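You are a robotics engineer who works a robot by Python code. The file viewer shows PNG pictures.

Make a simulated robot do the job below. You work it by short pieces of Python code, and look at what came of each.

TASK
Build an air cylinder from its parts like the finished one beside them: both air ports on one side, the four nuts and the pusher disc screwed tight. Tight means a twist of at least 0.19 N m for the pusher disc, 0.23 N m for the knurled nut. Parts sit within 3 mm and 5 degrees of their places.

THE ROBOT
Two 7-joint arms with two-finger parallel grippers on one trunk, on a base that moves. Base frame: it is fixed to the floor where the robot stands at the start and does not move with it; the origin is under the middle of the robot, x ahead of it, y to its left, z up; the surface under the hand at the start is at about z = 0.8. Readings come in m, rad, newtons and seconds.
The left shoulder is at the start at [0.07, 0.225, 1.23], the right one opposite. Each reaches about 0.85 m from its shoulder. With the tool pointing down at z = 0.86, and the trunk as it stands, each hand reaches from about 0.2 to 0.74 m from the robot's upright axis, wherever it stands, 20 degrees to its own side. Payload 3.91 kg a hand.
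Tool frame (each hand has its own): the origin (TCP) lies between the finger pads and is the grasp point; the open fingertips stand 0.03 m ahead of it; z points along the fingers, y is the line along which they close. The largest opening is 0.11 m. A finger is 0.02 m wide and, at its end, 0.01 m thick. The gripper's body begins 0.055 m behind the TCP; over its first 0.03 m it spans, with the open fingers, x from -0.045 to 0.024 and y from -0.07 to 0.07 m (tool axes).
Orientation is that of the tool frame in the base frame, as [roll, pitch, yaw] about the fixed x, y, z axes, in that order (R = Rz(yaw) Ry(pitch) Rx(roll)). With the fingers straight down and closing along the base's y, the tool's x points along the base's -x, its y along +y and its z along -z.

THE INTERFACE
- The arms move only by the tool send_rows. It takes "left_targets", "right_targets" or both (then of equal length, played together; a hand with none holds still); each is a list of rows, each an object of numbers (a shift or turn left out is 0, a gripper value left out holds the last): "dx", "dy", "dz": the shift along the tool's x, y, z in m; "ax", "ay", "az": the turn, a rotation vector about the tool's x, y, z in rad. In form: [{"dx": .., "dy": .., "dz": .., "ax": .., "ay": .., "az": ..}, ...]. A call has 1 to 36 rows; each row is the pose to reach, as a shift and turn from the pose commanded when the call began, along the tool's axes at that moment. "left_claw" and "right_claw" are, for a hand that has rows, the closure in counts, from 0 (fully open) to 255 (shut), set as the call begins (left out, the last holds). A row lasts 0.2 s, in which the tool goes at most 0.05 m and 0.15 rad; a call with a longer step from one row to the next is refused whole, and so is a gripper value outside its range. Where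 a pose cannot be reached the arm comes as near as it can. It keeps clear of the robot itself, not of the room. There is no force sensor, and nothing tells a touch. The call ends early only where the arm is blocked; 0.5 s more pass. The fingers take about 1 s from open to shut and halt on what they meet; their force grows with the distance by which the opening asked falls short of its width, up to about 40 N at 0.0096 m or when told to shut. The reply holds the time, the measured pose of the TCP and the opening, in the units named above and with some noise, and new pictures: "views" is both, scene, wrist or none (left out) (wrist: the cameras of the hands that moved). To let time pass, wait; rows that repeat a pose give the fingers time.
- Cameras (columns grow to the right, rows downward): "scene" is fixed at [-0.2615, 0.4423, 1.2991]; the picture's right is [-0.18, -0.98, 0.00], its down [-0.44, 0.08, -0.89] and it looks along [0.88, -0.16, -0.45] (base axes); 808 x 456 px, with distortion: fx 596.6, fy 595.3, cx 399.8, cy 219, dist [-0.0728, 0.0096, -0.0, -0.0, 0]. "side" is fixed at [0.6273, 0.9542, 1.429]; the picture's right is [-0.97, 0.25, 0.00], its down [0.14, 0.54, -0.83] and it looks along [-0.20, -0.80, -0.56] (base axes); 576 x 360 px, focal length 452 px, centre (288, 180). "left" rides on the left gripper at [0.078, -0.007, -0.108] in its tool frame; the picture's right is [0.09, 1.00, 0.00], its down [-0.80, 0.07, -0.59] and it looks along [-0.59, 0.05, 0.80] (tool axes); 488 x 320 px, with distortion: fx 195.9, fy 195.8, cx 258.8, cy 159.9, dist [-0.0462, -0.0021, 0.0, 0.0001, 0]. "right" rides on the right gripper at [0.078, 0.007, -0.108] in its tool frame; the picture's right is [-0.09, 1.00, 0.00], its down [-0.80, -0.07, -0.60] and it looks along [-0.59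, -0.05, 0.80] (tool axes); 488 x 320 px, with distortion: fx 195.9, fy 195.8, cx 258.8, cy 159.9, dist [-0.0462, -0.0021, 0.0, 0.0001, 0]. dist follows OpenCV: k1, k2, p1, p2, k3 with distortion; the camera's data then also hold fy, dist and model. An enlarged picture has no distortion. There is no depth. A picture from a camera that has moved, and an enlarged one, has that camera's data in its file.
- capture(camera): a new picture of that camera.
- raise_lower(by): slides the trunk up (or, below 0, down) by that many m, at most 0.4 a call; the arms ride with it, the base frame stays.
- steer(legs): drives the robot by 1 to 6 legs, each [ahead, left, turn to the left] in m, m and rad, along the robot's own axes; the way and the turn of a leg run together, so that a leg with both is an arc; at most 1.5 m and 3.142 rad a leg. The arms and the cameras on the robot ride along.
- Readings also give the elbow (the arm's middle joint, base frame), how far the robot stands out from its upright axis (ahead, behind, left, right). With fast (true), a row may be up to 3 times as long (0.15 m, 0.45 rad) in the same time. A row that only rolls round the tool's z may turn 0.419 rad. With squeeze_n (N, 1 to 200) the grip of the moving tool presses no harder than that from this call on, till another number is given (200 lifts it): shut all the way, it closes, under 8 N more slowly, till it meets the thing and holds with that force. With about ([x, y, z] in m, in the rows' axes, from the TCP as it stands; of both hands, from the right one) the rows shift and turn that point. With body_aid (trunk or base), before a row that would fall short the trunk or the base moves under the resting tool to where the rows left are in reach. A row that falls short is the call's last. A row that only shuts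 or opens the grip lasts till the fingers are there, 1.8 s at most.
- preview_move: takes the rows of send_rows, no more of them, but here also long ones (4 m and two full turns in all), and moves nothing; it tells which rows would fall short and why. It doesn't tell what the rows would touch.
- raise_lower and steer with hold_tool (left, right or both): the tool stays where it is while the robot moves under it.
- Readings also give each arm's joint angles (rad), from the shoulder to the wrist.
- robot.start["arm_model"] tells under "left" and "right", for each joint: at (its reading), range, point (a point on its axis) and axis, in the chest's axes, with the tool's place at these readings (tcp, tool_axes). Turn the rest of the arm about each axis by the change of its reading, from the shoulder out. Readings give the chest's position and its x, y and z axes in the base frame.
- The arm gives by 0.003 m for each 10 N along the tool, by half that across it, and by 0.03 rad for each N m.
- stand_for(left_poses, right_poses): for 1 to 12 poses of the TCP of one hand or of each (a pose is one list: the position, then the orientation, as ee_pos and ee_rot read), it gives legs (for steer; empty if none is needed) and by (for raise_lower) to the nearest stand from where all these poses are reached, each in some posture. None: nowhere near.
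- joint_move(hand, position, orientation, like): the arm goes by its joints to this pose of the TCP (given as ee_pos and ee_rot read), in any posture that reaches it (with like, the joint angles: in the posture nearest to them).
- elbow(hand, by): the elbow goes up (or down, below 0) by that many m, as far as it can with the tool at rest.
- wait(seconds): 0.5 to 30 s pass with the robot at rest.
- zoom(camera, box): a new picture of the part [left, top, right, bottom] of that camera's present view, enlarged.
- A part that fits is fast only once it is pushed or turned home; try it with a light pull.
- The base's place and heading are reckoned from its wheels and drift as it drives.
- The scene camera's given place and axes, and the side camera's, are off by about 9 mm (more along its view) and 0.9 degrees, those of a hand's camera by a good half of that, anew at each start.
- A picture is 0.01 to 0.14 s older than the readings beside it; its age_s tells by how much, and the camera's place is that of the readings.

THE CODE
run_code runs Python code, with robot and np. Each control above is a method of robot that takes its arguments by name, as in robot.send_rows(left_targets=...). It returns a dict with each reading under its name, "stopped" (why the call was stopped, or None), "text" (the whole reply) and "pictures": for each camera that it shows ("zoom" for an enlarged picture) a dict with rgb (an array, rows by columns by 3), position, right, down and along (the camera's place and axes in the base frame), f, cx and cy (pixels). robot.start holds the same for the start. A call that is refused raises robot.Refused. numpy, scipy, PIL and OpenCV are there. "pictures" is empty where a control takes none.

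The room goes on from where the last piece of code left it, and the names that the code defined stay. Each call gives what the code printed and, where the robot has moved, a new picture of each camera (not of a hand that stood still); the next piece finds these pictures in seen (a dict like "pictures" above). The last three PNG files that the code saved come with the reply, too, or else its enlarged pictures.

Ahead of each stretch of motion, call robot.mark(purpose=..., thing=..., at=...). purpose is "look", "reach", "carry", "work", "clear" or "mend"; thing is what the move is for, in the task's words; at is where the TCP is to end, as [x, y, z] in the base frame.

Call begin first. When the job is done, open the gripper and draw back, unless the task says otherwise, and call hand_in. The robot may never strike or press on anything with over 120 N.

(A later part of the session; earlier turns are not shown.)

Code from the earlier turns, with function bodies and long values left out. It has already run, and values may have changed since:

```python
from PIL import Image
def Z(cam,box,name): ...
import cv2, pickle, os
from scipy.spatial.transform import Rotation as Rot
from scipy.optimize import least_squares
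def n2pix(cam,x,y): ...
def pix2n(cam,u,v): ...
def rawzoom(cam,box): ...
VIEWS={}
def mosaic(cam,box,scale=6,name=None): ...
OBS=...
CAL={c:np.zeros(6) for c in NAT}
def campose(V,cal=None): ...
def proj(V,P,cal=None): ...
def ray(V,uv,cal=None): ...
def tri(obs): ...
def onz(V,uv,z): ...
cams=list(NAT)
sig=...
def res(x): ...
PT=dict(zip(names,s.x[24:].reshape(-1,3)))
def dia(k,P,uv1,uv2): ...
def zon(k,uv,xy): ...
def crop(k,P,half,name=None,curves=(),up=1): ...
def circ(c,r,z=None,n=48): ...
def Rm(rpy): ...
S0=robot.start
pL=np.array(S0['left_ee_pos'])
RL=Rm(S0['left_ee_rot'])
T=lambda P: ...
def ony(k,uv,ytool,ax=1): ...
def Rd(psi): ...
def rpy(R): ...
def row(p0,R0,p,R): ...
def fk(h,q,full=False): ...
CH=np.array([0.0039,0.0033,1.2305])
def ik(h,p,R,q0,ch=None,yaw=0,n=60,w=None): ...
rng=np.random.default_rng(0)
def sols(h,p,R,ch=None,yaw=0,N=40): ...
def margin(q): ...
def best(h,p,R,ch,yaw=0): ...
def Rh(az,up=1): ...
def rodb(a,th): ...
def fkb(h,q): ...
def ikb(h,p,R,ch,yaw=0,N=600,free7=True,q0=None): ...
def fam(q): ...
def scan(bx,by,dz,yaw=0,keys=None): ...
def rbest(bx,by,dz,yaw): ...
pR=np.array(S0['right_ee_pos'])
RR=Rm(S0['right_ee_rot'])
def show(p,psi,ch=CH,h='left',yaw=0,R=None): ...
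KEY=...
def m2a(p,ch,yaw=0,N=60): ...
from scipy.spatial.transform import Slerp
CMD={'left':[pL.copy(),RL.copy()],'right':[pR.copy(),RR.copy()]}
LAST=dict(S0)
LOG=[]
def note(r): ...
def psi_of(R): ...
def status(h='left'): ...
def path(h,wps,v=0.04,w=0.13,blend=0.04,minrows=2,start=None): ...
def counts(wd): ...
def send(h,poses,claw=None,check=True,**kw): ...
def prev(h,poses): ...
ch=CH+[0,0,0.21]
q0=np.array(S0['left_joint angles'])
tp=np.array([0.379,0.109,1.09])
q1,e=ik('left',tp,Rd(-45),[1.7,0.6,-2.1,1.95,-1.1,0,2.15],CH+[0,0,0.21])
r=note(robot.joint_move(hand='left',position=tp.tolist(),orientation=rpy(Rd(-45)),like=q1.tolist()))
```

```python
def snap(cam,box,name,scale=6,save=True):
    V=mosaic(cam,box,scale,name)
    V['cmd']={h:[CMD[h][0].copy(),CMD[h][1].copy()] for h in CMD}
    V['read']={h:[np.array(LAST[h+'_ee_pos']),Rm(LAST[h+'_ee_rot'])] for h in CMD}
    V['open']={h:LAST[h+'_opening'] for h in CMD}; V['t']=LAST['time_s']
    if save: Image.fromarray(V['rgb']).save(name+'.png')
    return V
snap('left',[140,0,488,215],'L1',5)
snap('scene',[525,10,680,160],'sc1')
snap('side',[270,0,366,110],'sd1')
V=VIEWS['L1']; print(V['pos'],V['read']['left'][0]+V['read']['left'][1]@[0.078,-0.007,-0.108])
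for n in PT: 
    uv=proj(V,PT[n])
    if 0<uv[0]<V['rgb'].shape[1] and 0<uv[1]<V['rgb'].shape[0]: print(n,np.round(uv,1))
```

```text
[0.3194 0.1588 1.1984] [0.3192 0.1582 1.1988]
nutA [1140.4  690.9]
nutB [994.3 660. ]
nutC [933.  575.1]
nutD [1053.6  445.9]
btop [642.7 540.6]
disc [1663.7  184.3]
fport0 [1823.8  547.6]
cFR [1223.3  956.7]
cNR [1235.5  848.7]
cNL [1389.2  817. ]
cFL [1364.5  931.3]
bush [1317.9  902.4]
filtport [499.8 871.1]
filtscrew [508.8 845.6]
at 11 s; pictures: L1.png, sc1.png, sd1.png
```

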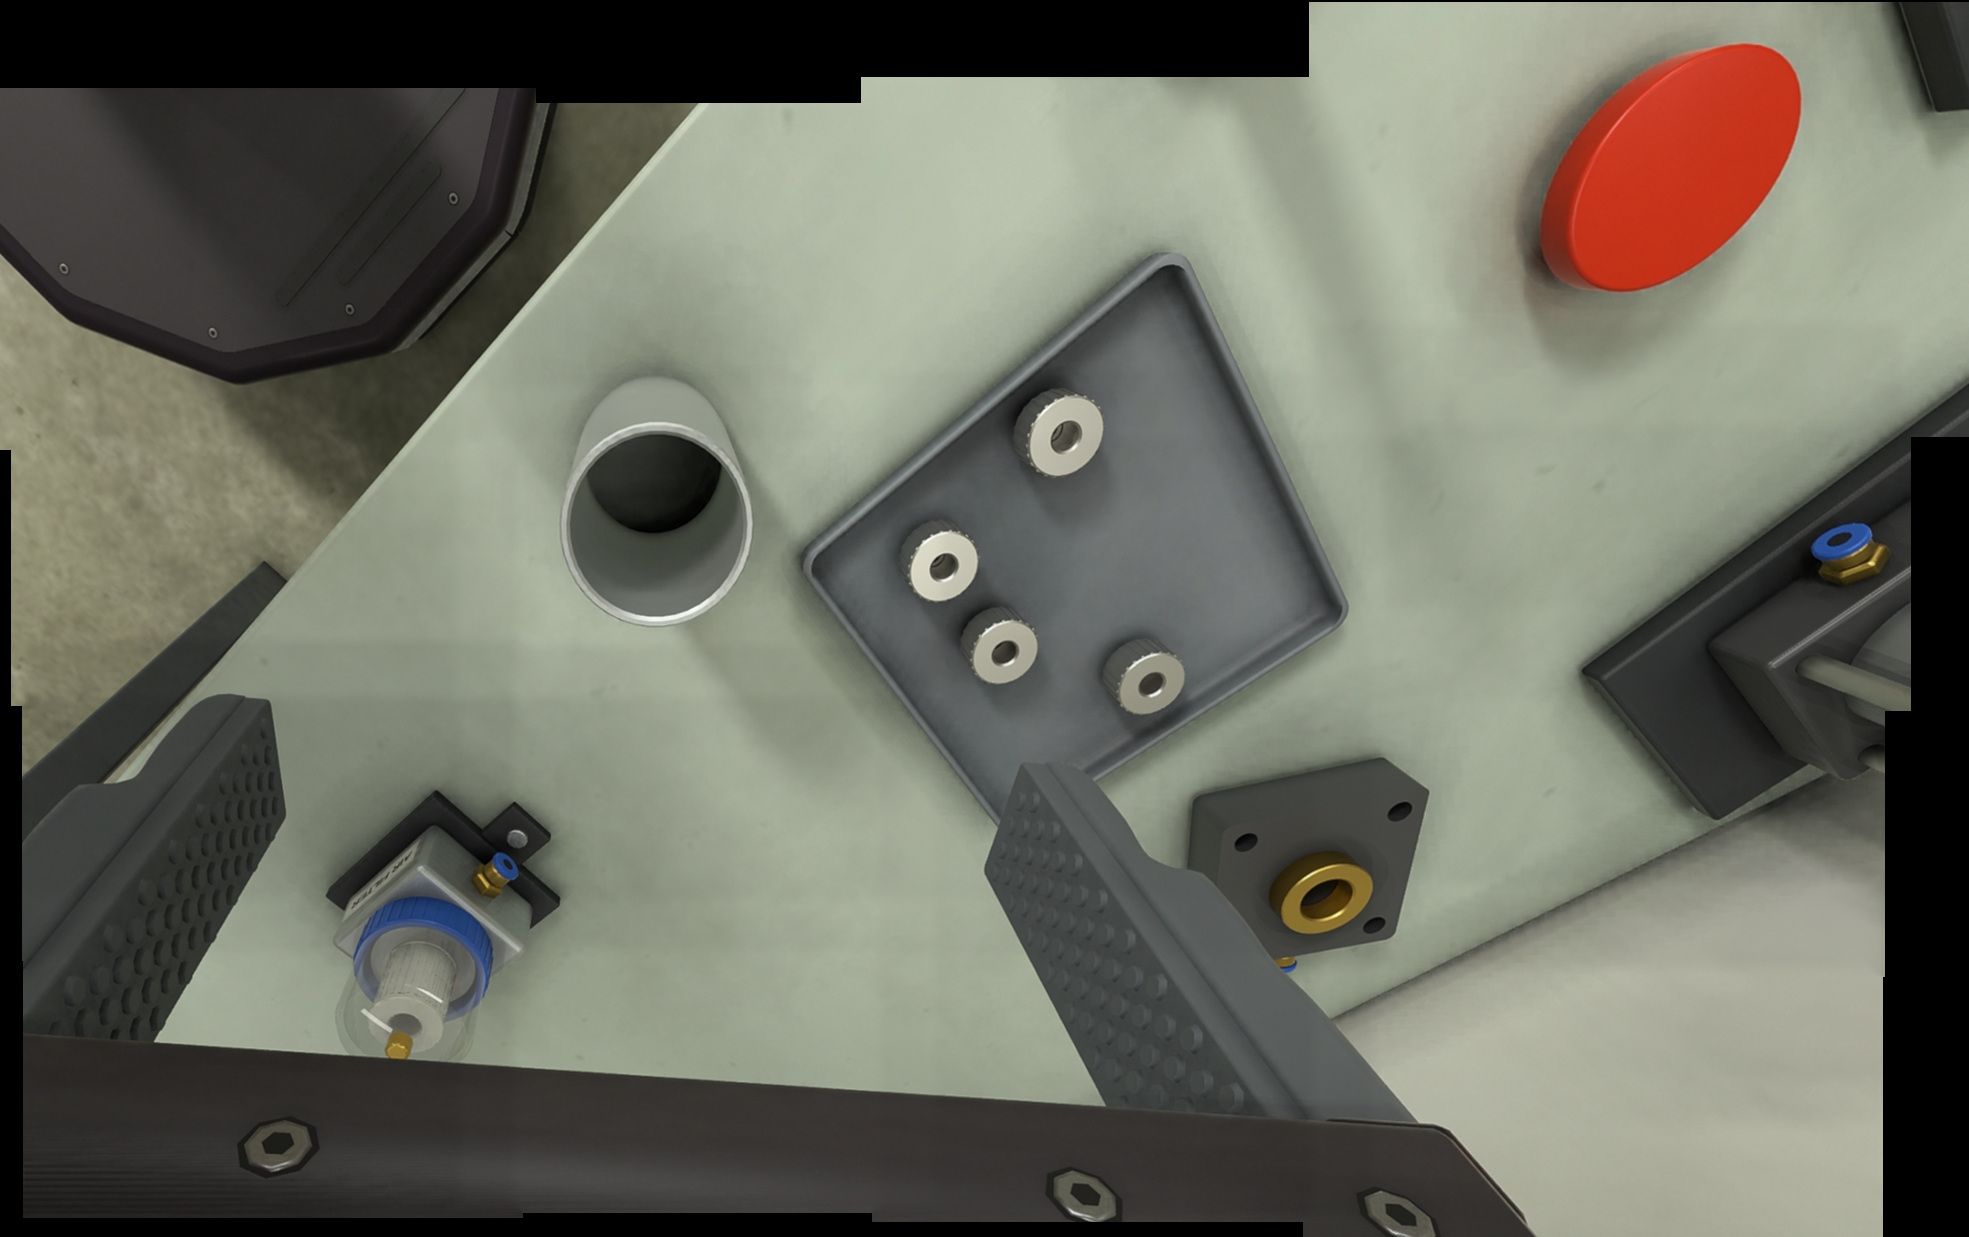

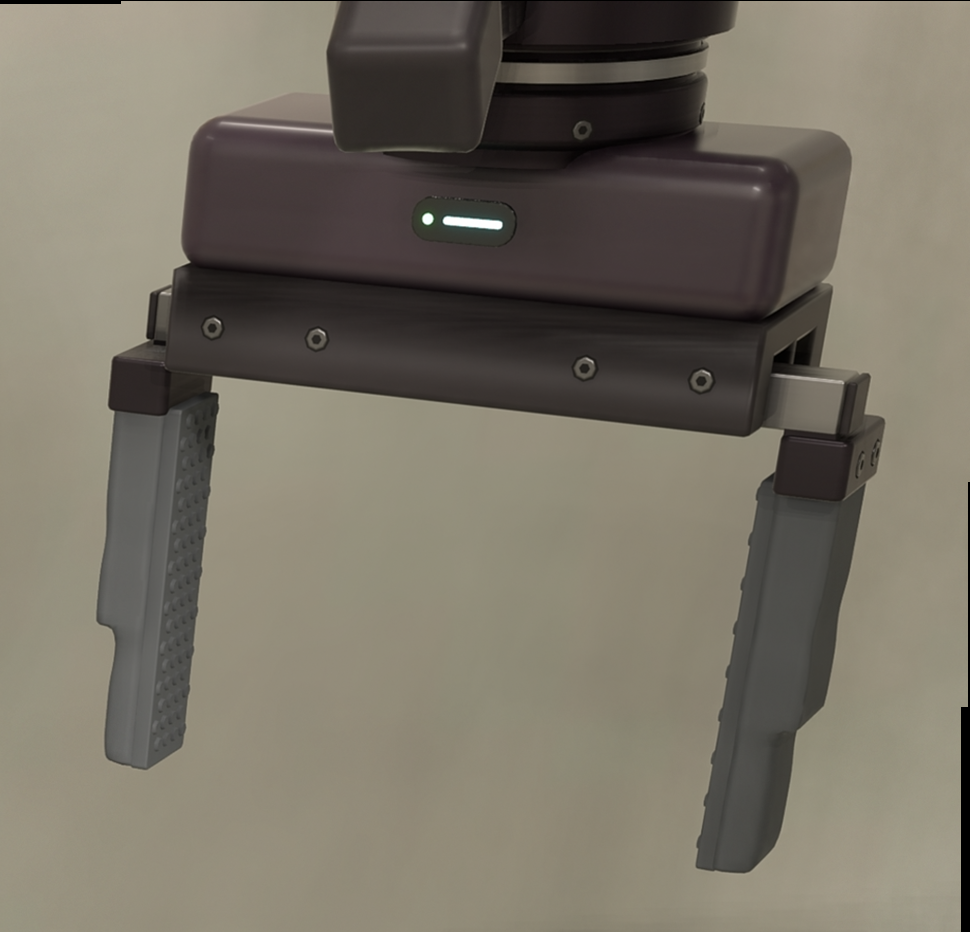

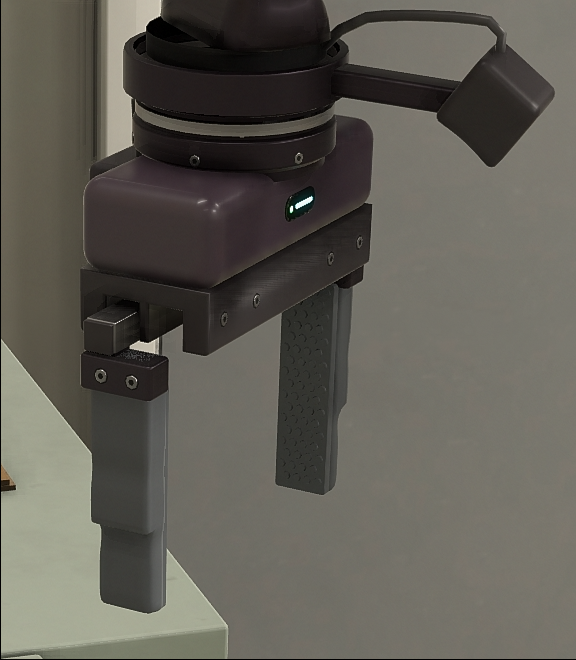

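```python
from scipy.sparse import lil_matrix
def se3(p,R): M=np.eye(4);M[:3,:3]=R;M[:3,3]=p;return M
def dM(x): return se3(x[:3],Rot.from_rotvec(x[3:]).as_matrix())
def ortho(r,d,a): return Rot.from_matrix(np.array([r,d,a]).T).as_matrix()
# nominal hand-eye from the data given with the pictures
HE0={}
V=VIEWS['L1']; HE0['left']=se3([0.078,-0.007,-0.108],ortho([0.087,0.996,0],[-0.80,0.07,-0.595],[-0.593,0.052,0.804]))
HE0['right']=se3([0.078,0.007,-0.108],ortho([-0.087,0.996,0],[-0.80,-0.07,-0.595],[-0.593,-0.052,0.804]))
ST={}  # station -> hand, prior pose
def station(name,h,p,R,sp=0.0008,sr=0.003): ST[name]=dict(h=h,M0=se3(p,R),x=np.zeros(6),sp=sp,sr=sr)
station('l0','left',pL,RL); station('r0','right',pR,RR)
station('l1','left',(V['read']['left'][0]+V['cmd']['left'][0])/2,V['read']['left'][1])
for k,s_ in dict(L0='l0',R0='r0',L1='l1',sc0f='l0',sd0f='l0',sc1='l1',sd1='l1').items(): VIEWS[k]['st']=s_
for n,uv in dict(nutA=(1152,684),nutB=(1005,652),nutC=(944,567),nutD=(1066,437),fport0=(1840,540),cNR=(1246,842),cNL=(1400,811),cFL=(1374,925),bush=(1326,897),filtport=(506,865),filtscrew=(517,838)).items(): OBS[n]['L1']=uv
for k in ('L0','R0'): OBS['disc'].pop(k,None)
OBS['cNR'].pop('R0'); OBS['fFR'].pop('sc0')
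TOBS={ # tool points: name -> obs
 's1':dict(sc0f=(226,142),sc1=(212,327),sd1=(224,319),L1=(1401,1214)),
 's2':dict(sc0f=(364,135),sc1=(316,338),sd1=(256,300),L1=(1086,1195)),
 's3':dict(sc0f=(695,120),sc1=(584,368),sd1=(331,258),L1=(278,1143)),
 's4':dict(sc0f=(830,114),sc1=(701,381),sd1=(360,242),L0=(796,1045)),
 'b1':dict(sd0f=(358,314)),'b2':dict(sd0f=(305,267)),
 'k1':dict(sd0f=(499,440),sd1=(101,376)),'k2':dict(sd0f=(553,435),sd1=(131,382)),
 'k3':dict(sc1=(861,464)),'k4':dict(sc1=(876,453)),
}
TP=np.array([0.0245,0.047,0.025,-0.066,0.006,0.070,-0.050])
def toolpts(t):
    sx,y1,y2,sz,kx,ky,kz=t
    return dict(s1=[sx,y1,sz],s2=[sx,y2,sz],s3=[sx,-y2,sz],s4=[sx,-y1,sz],b1=[-sx,y1,sz],b2=[-sx,y2,sz],b3=[-sx,-y2,sz],b4=[-sx,-y1,sz],k1=[-kx,ky,kz],k2=[kx,ky,kz],k3=[kx,-ky,kz],k4=[-kx,-ky,kz])
FIX0={c:se3(VIEWS[k]['pos'],VIEWS[k]['R']) for c,k in (('scene','sc0'),('side','sd0'))}
CAL['left']=np.zeros(6);CAL['right']=np.zeros(6)
def handM(st): return ST[st]['M0']@dM(ST[st]['x'])
def camM(V):
    c=V['cam']
    if c in FIX0: return FIX0[c]@dM(CAL[c])
    return handM(V['st'])@HE0[c]@dM(CAL[c])
def campose(V,cal=None):
    M=camM(V); return M[:3,3],M[:3,:3]
GROUPS=[['nutA','nutB','nutC','nutD'],['rNL','rNR','rFL','rFR'],['fNL','fNR','fFL','fFR'],['cFR','cNR','cNL','cFL']]
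EXTRA=[]
def BA(verbose=True):
    global TP
    names=list(OBS); sts=list(ST)
    for n in names:
        if n not in PT: PT[n]=tri(OBS[n])
    def unpack(x):
        global TP
        i=0
        for c in cams: CAL[c]=x[i:i+6]; i+=6
        for s_ in sts: ST[s_]['x']=x[i:i+6]; i+=6
        TP=x[i:i+7]; i+=7
        for n in names: PT[n]=x[i:i+3]; i+=3
    x0=np.r_[np.concatenate([CAL[c] for c in cams]),np.concatenate([ST[s_]['x'] for s_ in sts]),TP,np.concatenate([PT[n] for n in names])]
    used=set(k for o in list(OBS.values())+list(TOBS.values()) for k in o)
    def res(x,lab=None):
        unpack(x); r=[]; Ms={k:camM(VIEWS[k]) for k in used}; H={s_:handM(s_) for s_ in sts}
        def pr(k,P):
            V=VIEWS[k];M=Ms[k];q=(P-M[:3,3])@M[:3,:3]; return np.array([V['cx']+V['f']*q[0]/q[2],V['cy']+V['f']*q[1]/q[2]])
        for n in names:
            for k,uv in OBS[n].items():
                e=pr(k,PT[n])-np.array(uv)-0.5; r+=list(e/0.6)
                if lab is not None: lab.append((n,k,e))
        tp=toolpts(TP)
        for n in TOBS:
            for k,uv in TOBS[n].items():
                M=H[VIEWS[k]['st']]; e=pr(k,M[:3,:3]@tp[n]+M[:3,3])-np.array(uv)-0.5; r+=list(e/(0.8 if VIEWS[k]['cam'] in FIX0 else 2))
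                if lab is not None: lab.append((n,k,e))
        for c in cams: r+=list(CAL[c]/sig[c])
        for s_ in sts: r+=list(ST[s_]['x'][:3]/ST[s_]['sp'])+list(ST[s_]['x'][3:]/ST[s_]['sr'])
        for g in GROUPS:
            z=np.array([PT[n][2] for n in g]); r+=list((z-z.mean())/0.0001)
        r+=list((np.mean([PT[n][:2] for n in ['rNL','rNR','rFL','rFR']],0)-PT['spig'][:2])/0.0001)
        r+=list((PT['fport0']-PT['fport1'])[:2]/0.0003)
        r.append((TP[3]+0.066)/0.01)
        for f in EXTRA: r+=list(f())
        return np.array(r)
    s=least_squares(res,x0,loss='soft_l1',f_scale=2,x_scale=0.001,max_nfev=25)
    lab=[];res(s.x,lab)
    if verbose:
        for c in cams: print(c,CAL[c]*1000)
        for s_ in sts: print(s_,ST[s_]['x']*1000)
        print('TP',TP*1000,'rms',np.sqrt(np.mean([l[2]@l[2] for l in lab])/2))
        print('big',[(n,k,np.round(e,1).tolist()) for n,k,e in lab if abs(e).max()>1.6])
BA()
for n in PT: print(n,PT[n])
```

```text
scene [ -8.7245   2.1756 -11.1529   6.4841 -21.0153   5.7443]
side [  1.0881   0.5973   3.6529   3.0889  -5.7722 -10.1621]
left [-1.1112  5.235   4.9981  1.3913 -8.4222 -4.2511]
right [ 1.4927  2.9851  0.4453  1.1636  1.4561 -0.9838]
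l0 [-0.3459 -0.0817  0.3162  1.112   1.1348  0.4941]
r0 [-0.181   0.0879 -0.0877 -0.1178  0.7723 -0.4799]
l1 [ 0.1676 -0.4306 -0.2653  0.0281  0.9706 -0.4361]
TP [ 23.1871  46.1513  25.3245 -66.6391   5.4738  72.0207 -51.1952] rms 0.40660905483899606
big [('bush', 'sc0', [0.2, 1.8])]
nutA [0.5657 0.2121 0.8265]
nutB [0.5176 0.1739 0.8265]
nutC [0.4741 0.1717 0.8265]
nutD [0.4624 0.225  0.8265]
ptop [0.3626 0.3178 0.9993]
btop [0.382  0.1094 0.9001]
disc [0.5128 0.395  0.8268]
ring [0.3576 0.4826 0.8097]
brown [0.3753 0.5654 0.8402]
rNL [0.456  0.5556 0.9793]
rNR [0.4664 0.4965 0.9793]
rFL [0.5151 0.5661 0.9793]
rFR [0.5255 0.5069 0.9794]
spig [0.4908 0.5313 0.8469]
port [0.4348 0.5216 0.8285]
fport0 [0.6675 0.4202 0.8287]
fport1 [0.6675 0.4204 0.9577]
fNL [0.6861 0.4562 0.9936]
fNR [0.7007 0.3972 0.9936]
fFL [0.7449 0.4708 0.9936]
fFR [0.7593 0.4122 0.9935]
cFR [0.7098 0.1879 0.8331]
cNR [0.6552 0.2137 0.8331]
cNL [0.6806 0.2682 0.8332]
cFL [0.7356 0.2424 0.8331]
bush [0.6933 0.2284 0.8452]
fdisc [0.7224 0.4337 1.0625]
filtport [ 0.4642 -0.042   0.8273]
filtscrew [ 0.4639 -0.0381  0.809 ]
at 11 s; pictures: none, as the robot has not moved
```

```python
from scipy.ndimage import map_coordinates, gaussian_filter1d
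def rel(V):
    if 'f32' not in V: V['f32']=cv2.GaussianBlur(V['rgb'].astype(np.float32),(0,0),0.7)
    return V['f32']
def findedge(V,uv,nrm,rad,pol=0,thr=3.0):
    im=rel(V); t=np.arange(-rad-1,rad+1.01,0.5); tg=np.c_[-nrm[:,1],nrm[:,0]]
    prof=0
    for o in (-1.5,0,1.5):
        X=uv[:,None,:]+nrm[:,None,:]*t[None,:,None]+o*tg[:,None,:]-0.5
        prof=prof+np.stack([map_coordinates(im[...,c],[X[...,1],X[...,0]],order=1,mode='nearest') for c in range(3)],-1)/3
    g=prof[:,2:]-prof[:,:-2]; m=np.linalg.norm(g,axis=2)/np.sqrt(3); t=t[1:-1]
    if pol: m=m*(np.sign(g.sum(2))==pol)
    w=m*np.exp(-0.5*(t/(rad*0.8))**2); i=np.clip(w.argmax(1),1,len(t)-2); a=np.arange(len(uv))
    for _ in range(3): i=np.clip(i+(m[a,i+1]>m[a,i])*1-((m[a,i-1]>m[a,i])&(m[a,i+1]<=m[a,i]))*1,1,len(t)-2)
    den=m[a,i-1]-2*m[a,i]+m[a,i+1]; d=np.where(den<-1e-6,0.5*(m[a,i-1]-m[a,i+1])/np.minimum(den,-1e-6),0)
    H,W=im.shape[:2]; ins=(uv[:,0]>8)&(uv[:,1]>8)&(uv[:,0]<W-8)&(uv[:,1]<H-8)
    ok=(m[a,i]>thr)&(i>1)&(i<len(t)-2)&ins&(prof.sum(2).min(1)>1)
    return uv+nrm*(t[i]+0.5*np.clip(d,-1,1))[:,None],ok
def curve(V,pr,c,ax=None):
    """pr: ('c',r,dz,a0,a1,pol): circle, angles in deg from the direction towards the camera; ('s',r,dz0,dz1,side,pol): silhouette"""
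    ax=np.array([0,0,1.]) if ax is None else ax/np.linalg.norm(ax); p,_=campose(V); d=p-c; d=d-ax*(d@ax); D=np.linalg.norm(d); e1=d/D; e2=np.cross(ax,e1)
    if pr[0]=='c':
        a=np.radians(np.linspace(pr[3],pr[4],max(6,int(abs(pr[4]-pr[3])/5)))); u=np.outer(np.cos(a),e1)+np.outer(np.sin(a),e2)
        P=c+ax*pr[2]+pr[1]*u; Tn=np.cross(ax,u)
    else:
        a=np.arccos(min(1,pr[1]/D))*pr[4]; u1=np.cos(a)*e1+np.sin(a)*e2; z=np.linspace(pr[2],pr[3],20); P=c+pr[1]*u1+np.outer(z,ax); Tn=np.tile(ax,(20,1)); u=np.tile(u1,(20,1))
    uv=proj(V,P); tg=proj(V,P+1e-4*Tn)-uv; tg/=np.linalg.norm(tg,axis=1)[:,None]; n=np.c_[-tg[:,1],tg[:,0]]
    n*=np.sign(((proj(V,P+1e-4*u)-uv)*n).sum(1))[:,None]
    return uv,n
def efit(model,x0,rads=(8,4,3),name=None,prior=None,half=None,up=1,quiet=False):
    """model(x)-> list of (view, primitive, centre, axis)"""
    x=np.array(x0,float); x00=x.copy()
    for rad in rads:
        E=[]
        for k,pr,c,ax in model(x):
            uv,n=curve(VIEWS[k],pr,np.array(c),ax); E.append(findedge(VIEWS[k],uv,n,rad,pr[5] if len(pr)>5 else 0))
        def res(x,split=False):
            r=[]
            for (k,pr,c,ax),(e,ok) in zip(model(x),E):
                uv,n=curve(VIEWS[k],pr,np.array(c),ax); r.append((((e-uv)*n).sum(1))[ok])
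            if split: return r
            r.append((x-x00)/(np.array(prior) if prior is not None else 0.01))
            return np.concatenate(r)
        s=least_squares(res,x,loss='cauchy',f_scale=0.7,x_scale=0.001); x=s.x
    rr=res(x,True)
    if not quiet: print('fit',np.round(x*1000,2),' res',[(m[0],len(r),round(float(np.median(r)),1) if len(r) else None) for m,r in zip(model(x),rr)])
    if name:
        ims=[]
        for k in dict.fromkeys(m[0] for m in model(x)):
            V=VIEWS[k]; U=[curve(V,m[1],np.array(m[2]),m[3])[0] for m in model(x) if m[0]==k]; U=np.concatenate(U)
            c=(U.min(0)+U.max(0))/2; hf=(U.max(0)-U.min(0)).max()/2+30; sc=320/hf
            M=np.array([[sc,0,320-0.5-(c[0]-0.5)*sc],[0,sc,320-0.5-(c[1]-0.5)*sc]]); im=cv2.warpAffine(V['rgb'],M,(640,640),flags=cv2.INTER_CUBIC)
            for a in (U-c)*sc+319.5: cv2.circle(im,(int(a[0]*16),int(a[1]*16)),16,(255,0,255),-1,cv2.LINE_AA,4)
            ims.append(im)
        Image.fromarray(np.hstack(ims)).save(name+'.png')
    return x
def m_barrel(x):
    c=x[:3]; r=x[3]; out=[]
    for k in ('sc0','sd0','L1'):
        out+=[(k,('c',x[4],0,-180,180),c,None)] if k=='xx' else []
        if k!='L1': out+=[(k,('s',r,-0.09,-0.005,1),c,None),(k,('s',r,-0.09,-0.005,-1),c,None)]
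        out+=[(k,('c',r-0.0003,-0.0002,95,265),c,None),(k,('c',x[4],-0.0005,-70,70),c,None)]
    return out
xb=efit(m_barrel,[*PT['btop'],0.0278,0.0255],name='a')
def m_spig(x):
    c=x[:3]; return [(k,('c',x[3],0,-180,180),c,None) for k in ('sc0','sd0','L0')]
xs=efit(m_spig,[*PT['spig'],0.0238],rads=(4,3,2),name='b')
```

```text
fit [382.32 109.46 898.83  28.07  25.72]  res [('sc0', 20, -0.1), ('sc0', 19, 0.1), ('sc0', 27, -0.7), ('sc0', 24, -1.5), ('sd0', 18, 0.1), ('sd0', 18, -0.1), ('sd0', 30, -0.6), ('sd0', 28, -1.0), ('L1', 34, 0.9), ('L1', 28, 0.3)]
fit [490.63 531.34 846.11  24.26]  res [('sc0', 33, -0.0), ('sd0', 50, 0.2), ('L0', 62, -0.1)]
at 11 s; pictures: a.png, b.png
```

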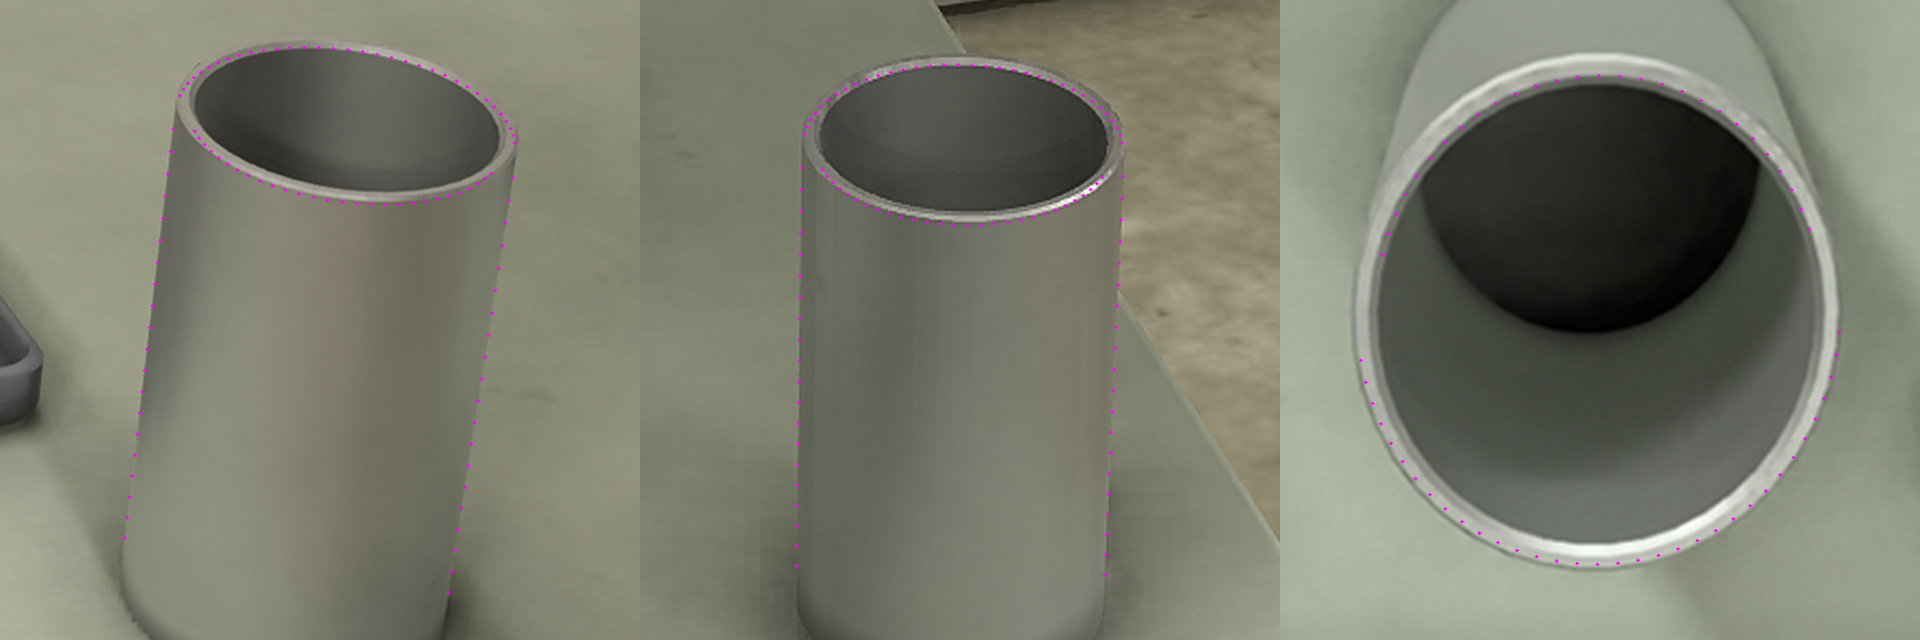

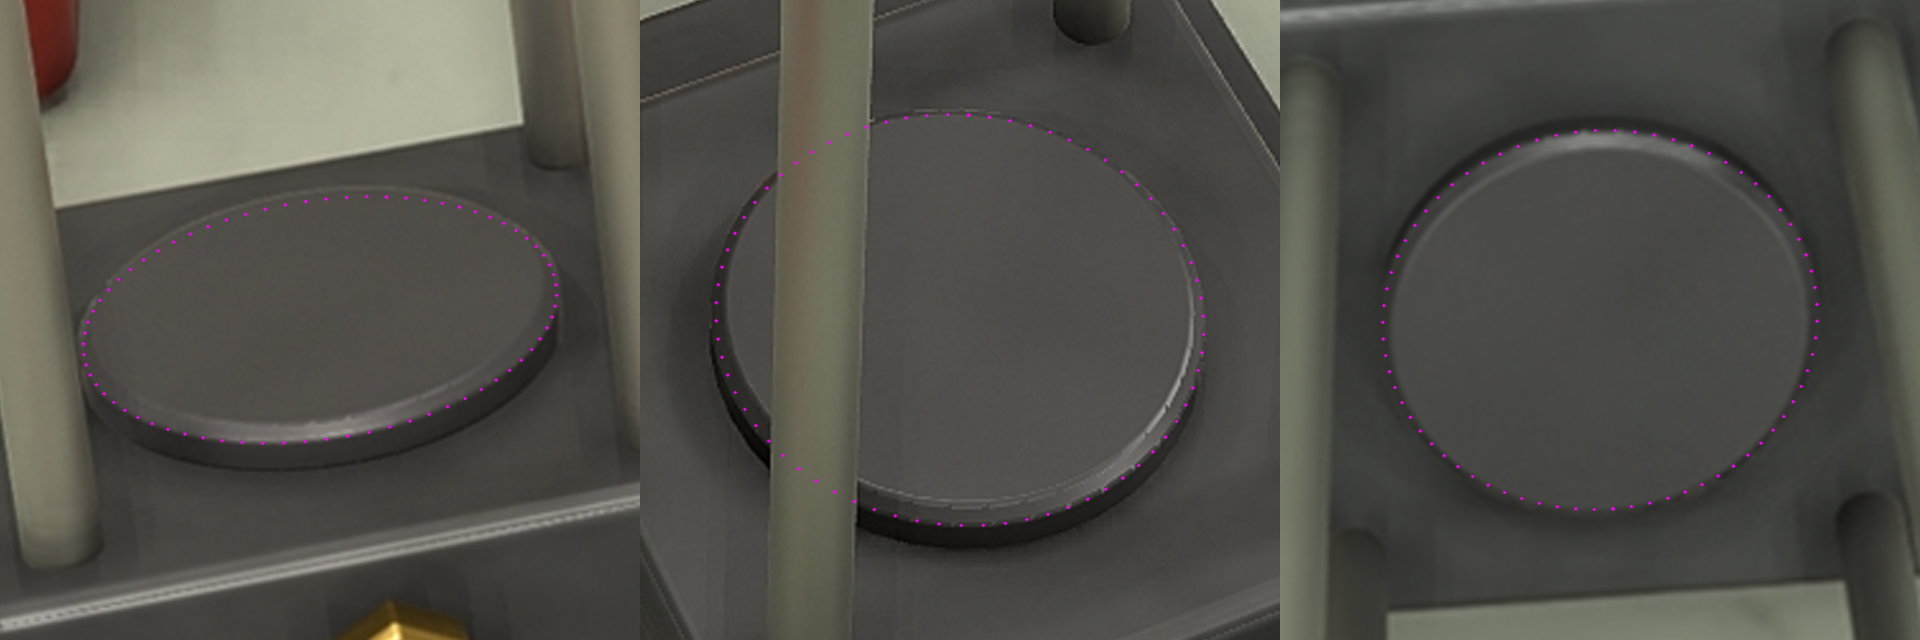

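```python
M=handM('l1'); print('vision-cmd',(M[:3,3]-CMD['left'][0])*1000,np.degrees(Rot.from_matrix(M[:3,:3]@CMD['left'][1].T).as_rotvec()))
robot.mark(purpose='reach',thing='barrel of the air cylinder',at=[0.3823,0.110,0.898])
send('left',path('left',[([0.3823,0.110,0.96],Rd(-45)),([0.3823,0.110,0.898],Rd(-45))],v=0.035),claw=counts(0.072)); status()
def pixbox(cam,P,w,h,st=None):
    if cam in FIX0: M=FIX0[cam]@dM(CAL[cam])
    else: M=se3(*CMD[cam])@HE0[cam]@dM(CAL[cam])
    q=(np.array(P)-M[:3,3])@M[:3,:3]; u,v=n2pix(cam,q[0]/q[2],q[1]/q[2]); return [u-w/2,v-h/2,u+w/2,v+h/2]
snap('left',pixbox('left',[0.3823,0.1095,0.89],230,150),'L2',3)
```

```text
vision-cmd [-0.4712 -0.637   0.5173] [0.0138 0.3076 0.1859]
left t 13.2 stopped None cmd [0.3823 0.11   0.898 ] psi -45.0 err mm [ 1.2 -0.6 -0.4] deg [ 0.06 -0.06  0.05] open 0.072 q [1.285, 0.394, -2.18, 1.566, -0.846, -0.264, 1.943] chest [0.0054, -0.001, 1.4402]
at 13 s; pictures: scene, left, side, L2.png
```

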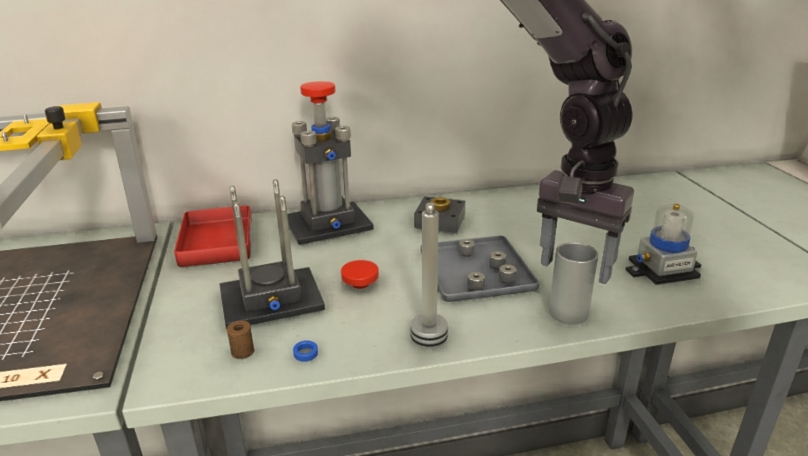

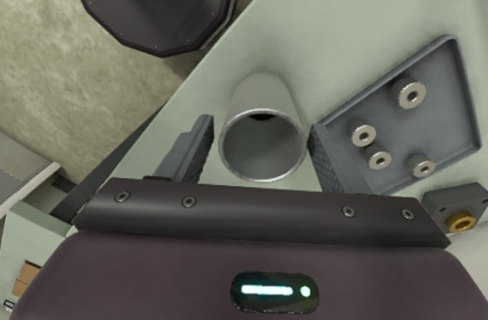

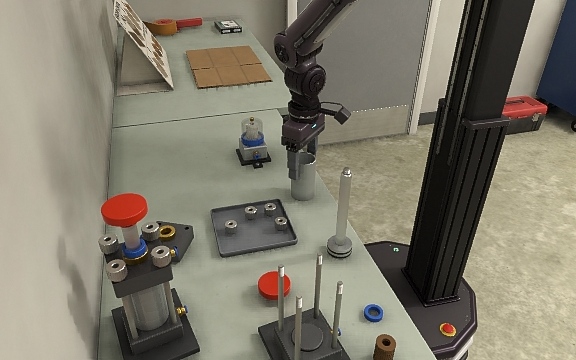

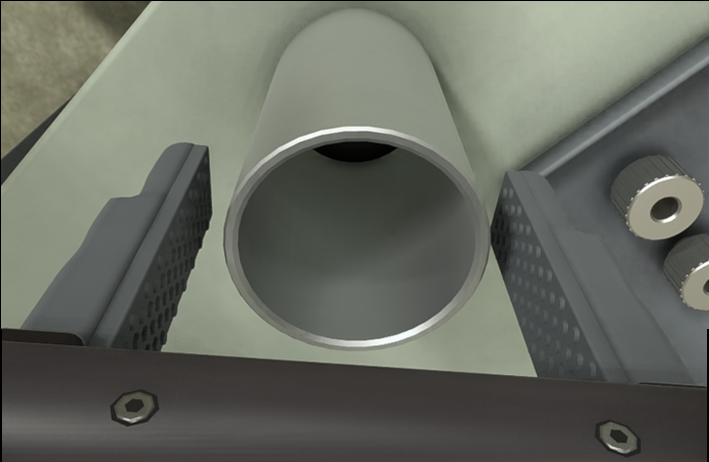

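```python
def mkst(name,views,h='left'):
    V=VIEWS[views[0]]
    p=0.6*V['cmd'][h][0]+0.4*V['read'][h][0]; R=Rot.from_matrix([V['cmd'][h][1],V['read'][h][1]]).mean().as_matrix()
    station(name,h,p,R,0.0007,0.0025)
    for k in views: VIEWS[k]['st']=name
def intool(st,P): M=handM(st); return (np.array(P)-M[:3,3])@M[:3,:3]
mkst('l2',['L2'])
def m_bar2(x,k='L2'):
    c=x[:3]; return [(k,('c',0.028,-0.0008,70,290),c,None),(k,('c',0.0253,-0.0008,-180,180),c,None),(k,('s',0.028,-0.08,-0.01,1),c,None),(k,('s',0.028,-0.08,-0.01,-1),c,None)]
x=efit(m_bar2,[0.3823,0.1095,0.8999],rads=(6,3,2),name='a'); print(intool('l2',x)*1000)
```

```text
fit [381.21 111.07 901.79]  res [('L2', 15, 0.8), ('L2', 55, -0.0), ('L2', 15, -0.1), ('L2', 19, -0.1)]
[ 2.0382 -0.1839 -3.9538]
at 13 s; pictures: a.png
```

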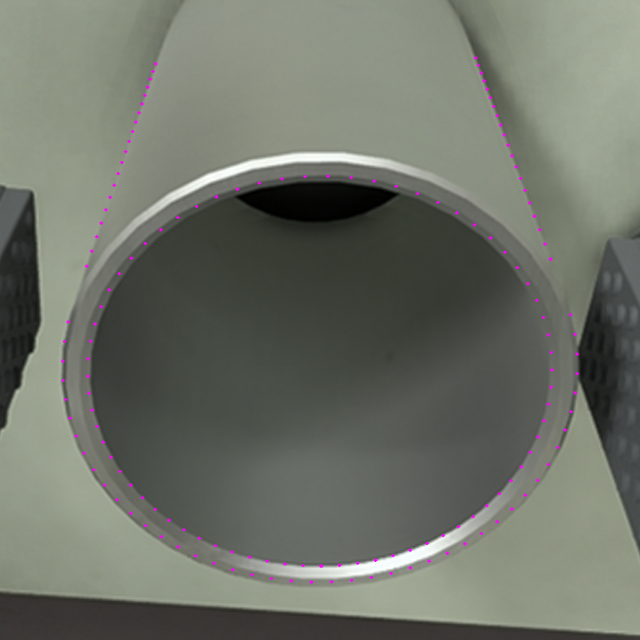

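```python
def grip(h,claw,**kw):
    r=note(robot.send_rows(**{h+'_targets':[{}],h+'_claw':int(claw),'views':'none'},**kw)); return r
C0=np.array([0.4907,0.5313]); PSI0=9.95
pp=path('left',[([0.3823,0.110,0.99],Rd(-45)),([0.45,0.28,1.095],Rd(-60)),([*C0,1.10],Rd(PSI0-90)),([*C0,1.05],Rd(PSI0-90)),([*C0,0.955],Rd(PSI0-90))],v=0.04,blend=0.025)
print(len(pp),prev('left',pp))
for p,R in pp: print(np.round(p,3),round(psi_of(R)))
```

```text
20 every row is in reach
[0.382 0.11  0.91 ] -45
[0.382 0.11  0.94 ] -45
[0.383 0.112 0.978] -45
[0.392 0.136 1.006] -47
[0.405 0.167 1.025] -50
[0.417 0.198 1.044] -53
[0.43  0.229 1.063] -55
[0.442 0.26  1.083] -58
[0.452 0.295 1.095] -61
[0.459 0.333 1.096] -64
[0.465 0.371 1.097] -67
[0.471 0.409 1.098] -70
[0.477 0.447 1.098] -73
[0.483 0.485 1.099] -76
[0.489 0.522 1.096] -79
[0.491 0.531 1.06 ] -80
[0.491 0.531 1.022] -80
[0.491 0.531 0.985] -80
[0.491 0.531 0.962] -80
[0.491 0.531 0.955] -80
at 13 s; pictures: scene, side
```

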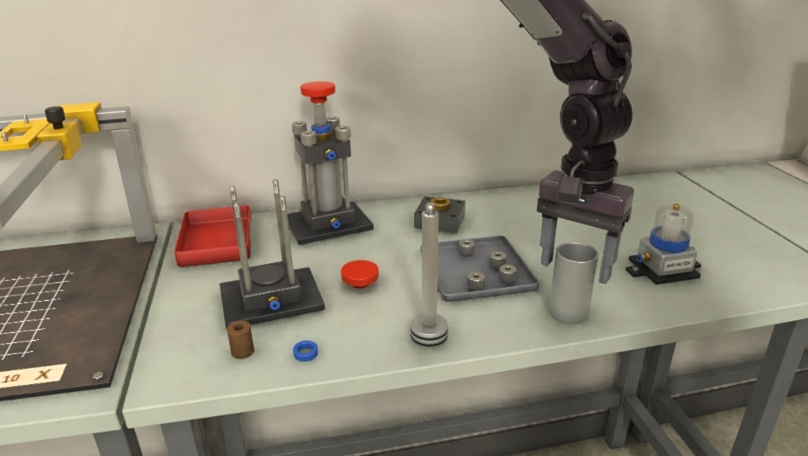

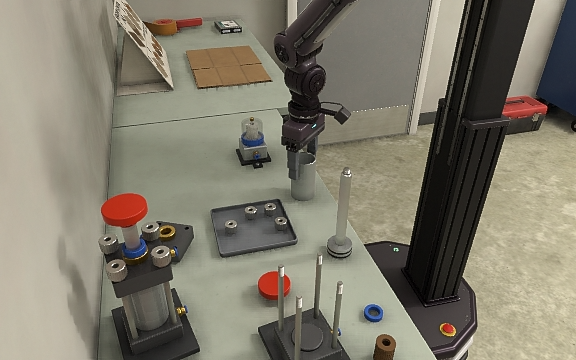

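```python
grip('left',255); status()
assert 0.050<LAST['left_opening']<0.058
Rp=Rd(PSI0-90)
robot.mark(purpose='carry',thing='barrel onto the base between the tie rods',at=[*C0,0.941])
p1=path('left',[([0.3823,0.110,0.99],Rd(-45)),([0.45,0.28,1.105],Rd(-60)),([*C0,1.102],Rp)],v=0.04,blend=0.04)
p2=path('left',[([*C0,0.955],Rp)],v=0.028,start=p1[-1])
send('left',p1+p2); status()
c=[*C0,0.87]
snap('scene',pixbox('scene',[*C0,0.90],125,140),'sc2'); snap('side',pixbox('side',[*C0,0.92],95,115),'sd2'); snap('left',pixbox('left',[*C0,0.92],210,160),'L3',4)
```

```text
left t 14.4 stopped None cmd [0.3823 0.11   0.898 ] psi -45.0 err mm [-0.3 -0.9  0.2] deg [0.19 0.14 0.05] open 0.0554 q [1.285, 0.394, -2.178, 1.566, -0.852, -0.262, 1.943] chest [0.0051, -0.0012, 1.4402]
left t 20.3 stopped None cmd [0.4907 0.5313 0.955 ] psi -80.1 err mm [ 1.5  1.3 -1.5] deg [-0.18  0.   -0.2 ] open 0.0554 q [1.328, 0.92, -2.112, 0.859, -0.883, 0.332, 0.272] chest [0.0042, 0.0007, 1.4384]
at 20 s; pictures: scene, left, side, sc2.png, sd2.png, L3.png
```

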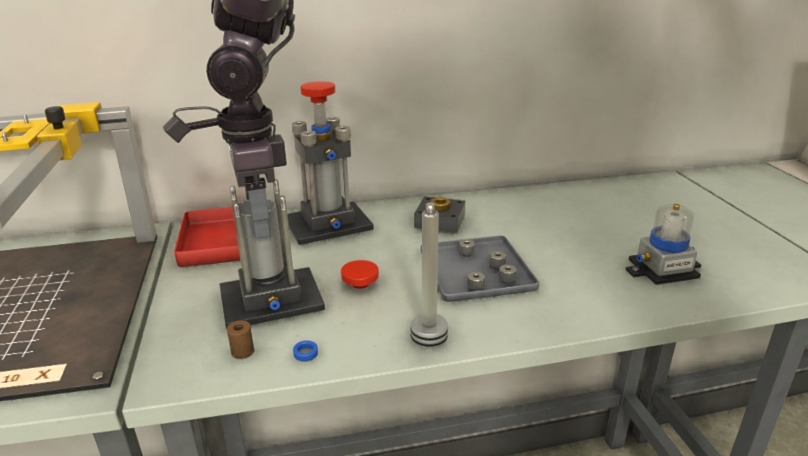

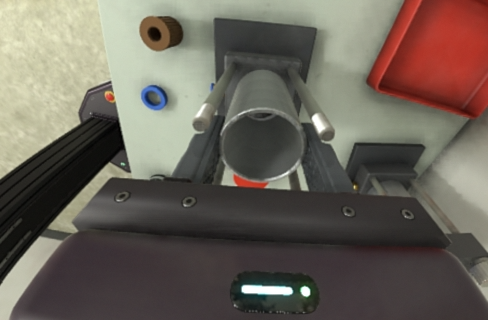

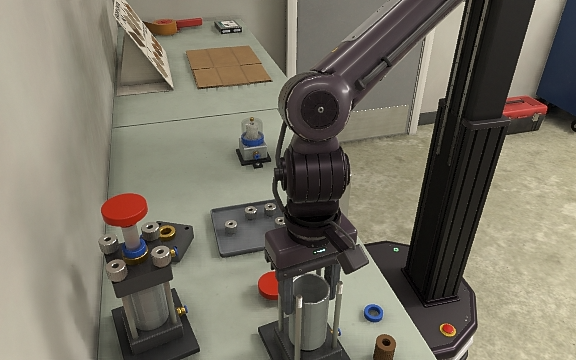

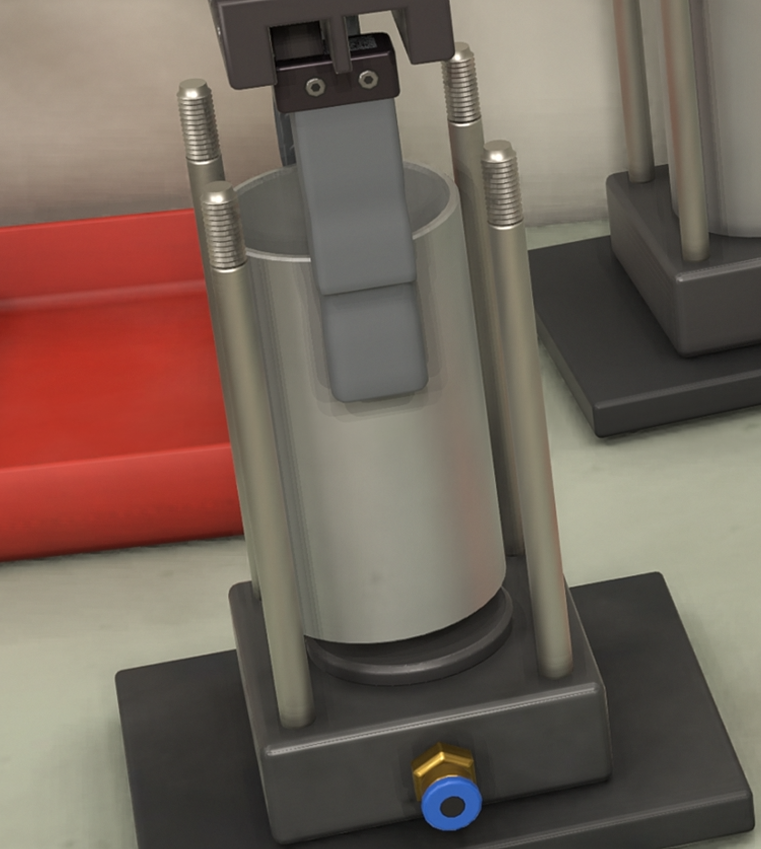

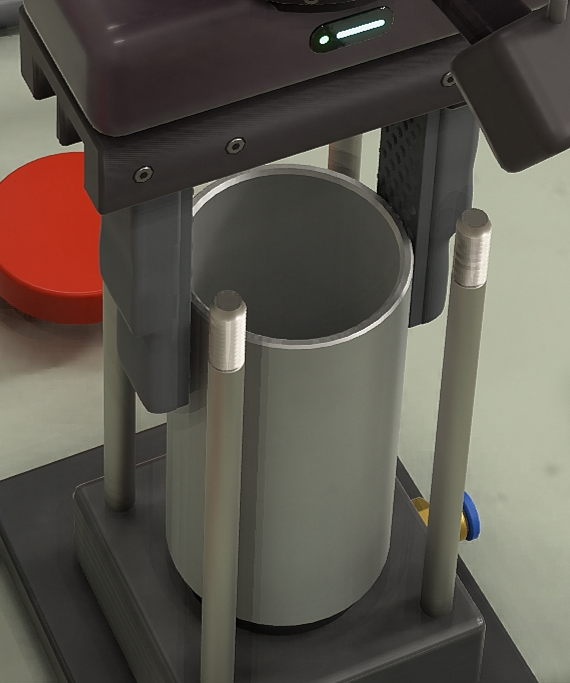

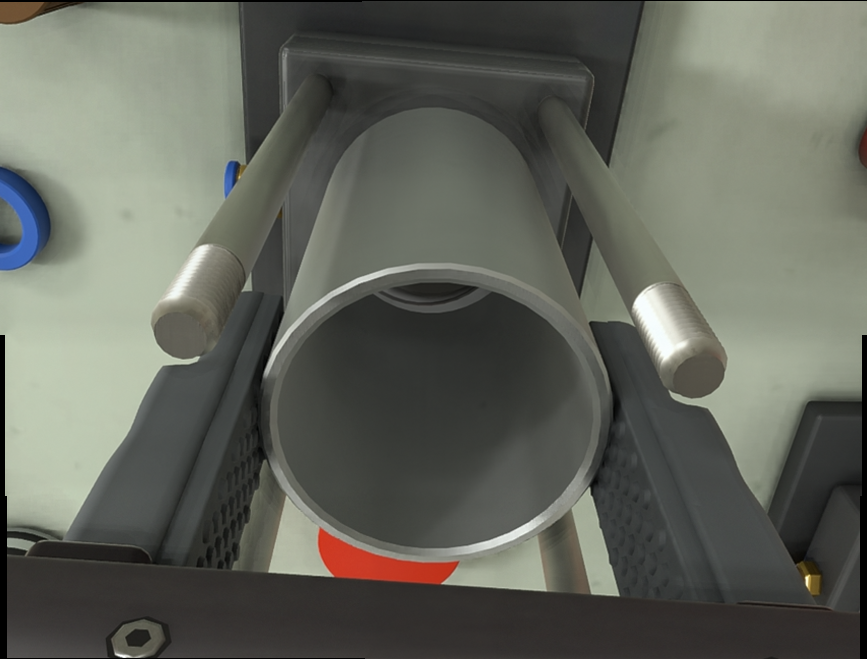

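```python
mkst('l3',['L3','sc2','sd2'])
OBS['rNL']['L3']=(182,333); OBS['rFL']['L3']=(698,376)
TOBS['s1']['sd2']=(143,174);TOBS['s2']['sd2']=(235,146);TOBS['s4']['sd2']=(449,79);TOBS['s3']['L3']=(138,638)
BA()
for n in ['rNL','rNR','rFL','rFR','spig','ptop']: print(n,PT[n])
def m_bar3(x,sc='sc2',sd='sd2'):
    c=x[:3]; ax=np.array([x[3],x[4],1.]); r=0.028
    return [(sc,('s',r,0.003,0.06,1),c,ax),(sc,('c',r-0.0002,0.0003,-45,80),c,ax),(sc,('c',0.0277,0.0995,130,160),c,ax),(sc,('c',0.0277,0.0995,200,240),c,ax),
            (sd,('s',r,0.003,0.085,1),c,ax),(sd,('s',r,0.003,0.035,-1),c,ax),(sd,('c',r-0.0002,0.0003,-15,80),c,ax),(sd,('c',0.0277,0.0995,140,220),c,ax)]
x=efit(m_bar3,[*C0,0.856,0,0],rads=(8,4,2.5),name='a')
xs=efit(m_spig,[*PT['spig'],0.0238],rads=(4,3,2))
M=handM('l3'); print('hand-cmd',(M[:3,3]-CMD['left'][0])*1000,np.degrees(Rot.from_matrix(M[:3,:3]@CMD['left'][1].T).as_rotvec()))
```

```text
scene [ -8.6789   1.3354  -9.0935   6.2133 -20.4744   6.0683]
side [  1.21    -0.4723   6.3639   2.8863  -5.3398 -10.0824]
left [-1.1073  5.2161  5.5231  1.7045 -8.5342 -4.4734]
right [ 1.9465  2.625   0.4181  1.4178  1.2662 -0.6923]
l0 [-0.29   -1.0265 -0.0111  0.7864  0.9636  1.0821]
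r0 [-0.1669  0.118  -0.0779 -0.0875  0.8302 -0.3241]
l1 [ 0.6403 -0.4036 -0.6625 -0.1356  0.9137  0.1216]
l2 [ 0. -0.  0.  0. -0.  0.]
l3 [ 0.3187  0.3278  0.5659 -1.1344 -0.5143 -1.386 ]
TP [ 23.1265  45.9207  25.214  -66.3714   5.4553  71.7497 -50.9871] rms 5.773980662175053
big [('bush', 'sc0', [0.2, 1.8]), ('s4', 'sd2', [84.3, -26.7])]
rNL [0.4556 0.5545 0.98  ]
rNR [0.4659 0.4955 0.98  ]
rFL [0.5144 0.5647 0.9801]
rFR [0.5248 0.5058 0.9801]
spig [0.4902 0.5301 0.8481]
ptop [0.3624 0.3175 1.    ]
fit [490.86 533.2  856.43  -4.14  -2.54]  res [('sc2', 0, None), ('sc2', 3, 0.4), ('sc2', 3, 0.6), ('sc2', 6, -0.1), ('sd2', 20, 0.1), ('sd2', 20, 0.2), ('sd2', 19, -0.0), ('sd2', 16, 0.0)]
fit [490.09 530.2  847.33  24.2 ]  res [('sc0', 34, -0.0), ('sd0', 54, 0.2), ('L0', 59, -0.1)]
hand-cmd [ 0.8684  0.8892 -1.1665] [-0.1054 -0.067  -0.0196]
at 20 s; pictures: a.png
```

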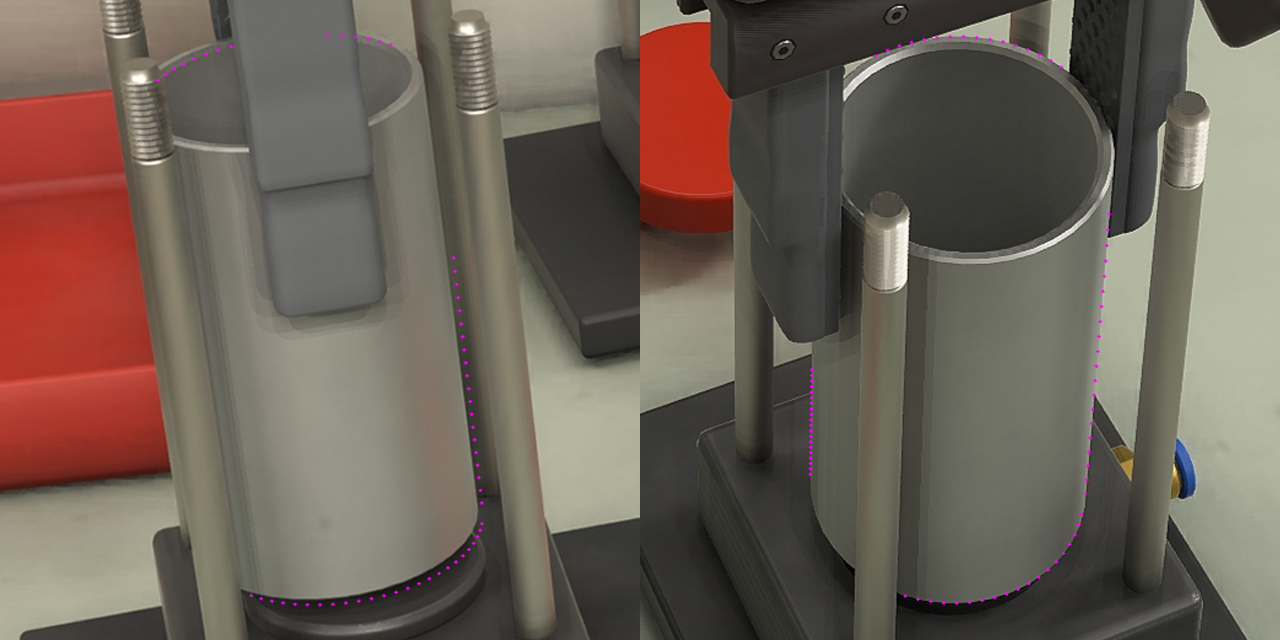

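```python
TOBS['s4'].pop('sd2'); TOBS['s3']['sd2']=(449,79)
BA()
for n in ['rNL','rNR','rFL','rFR','spig','ptop']: print(n,PT[n])
x=efit(m_bar3,[0.4908,0.5345,0.857,0,0],rads=(10,5,2.5),name='a')
xs=efit(m_spig,[*PT['spig'],0.0238],rads=(4,3,2))
M=handM('l3'); print('hand-cmd',(M[:3,3]-CMD['left'][0])*1000,np.degrees(Rot.from_matrix(M[:3,:3]@CMD['left'][1].T).as_rotvec()))
print('barrel top in tool',intool('l3',x[:3]+0.1*np.array([x[3],x[4],1]))*1000)
```

```text
scene [ -8.6292   1.4664  -9.1758   6.4027 -20.4912   6.1034]
side [ 1.1018 -0.447   6.3209  2.9352 -5.2836 -9.93  ]
left [-1.1023  5.2392  5.3962  1.3915 -8.451  -4.3987]
right [ 1.8624  2.6093  0.4137  1.2886  1.2973 -0.6315]
l0 [-0.3271 -1.0539  0.0923  0.9196  1.1348  1.1482]
r0 [-0.1655  0.1129 -0.0777 -0.1129  0.7795 -0.3189]
l1 [ 0.5893 -0.4653 -0.5668 -0.1068  1.1112  0.1715]
l2 [-0. -0.  0.  0. -0. -0.]
l3 [ 0.3968  0.3207  0.3987 -0.0114 -0.9685 -1.4283]
TP [ 23.1385  45.9766  25.2224 -66.4759   5.456   71.7627 -51.0839] rms 0.41184375770594966
big [('bush', 'sc0', [0.2, 1.8])]
rNL [0.4556 0.5544 0.9801]
rNR [0.4659 0.4954 0.9801]
rFL [0.5145 0.5647 0.9801]
rFR [0.5248 0.5058 0.9801]
spig [0.4903 0.5301 0.8481]
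ptop [0.3624 0.3174 1.    ]
fit [491.2  534.07 857.69  -1.39   2.28]  res [('sc2', 20, -0.6), ('sc2', 25, 0.1), ('sc2', 1, -1.9), ('sc2', 8, -1.1), ('sd2', 20, -0.3), ('sd2', 20, 0.0), ('sd2', 19, -0.5), ('sd2', 16, 0.2)]
fit [490.18 530.17 847.3   24.2 ]  res [('sc0', 33, -0.0), ('sd0', 54, 0.2), ('L0', 60, -0.1)]
hand-cmd [ 0.8481  0.9652 -0.9994] [-0.1421 -0.0081 -0.0172]
barrel top in tool [ 2.0816 -0.1314 -3.6924]
at 20 s; pictures: a.png
```

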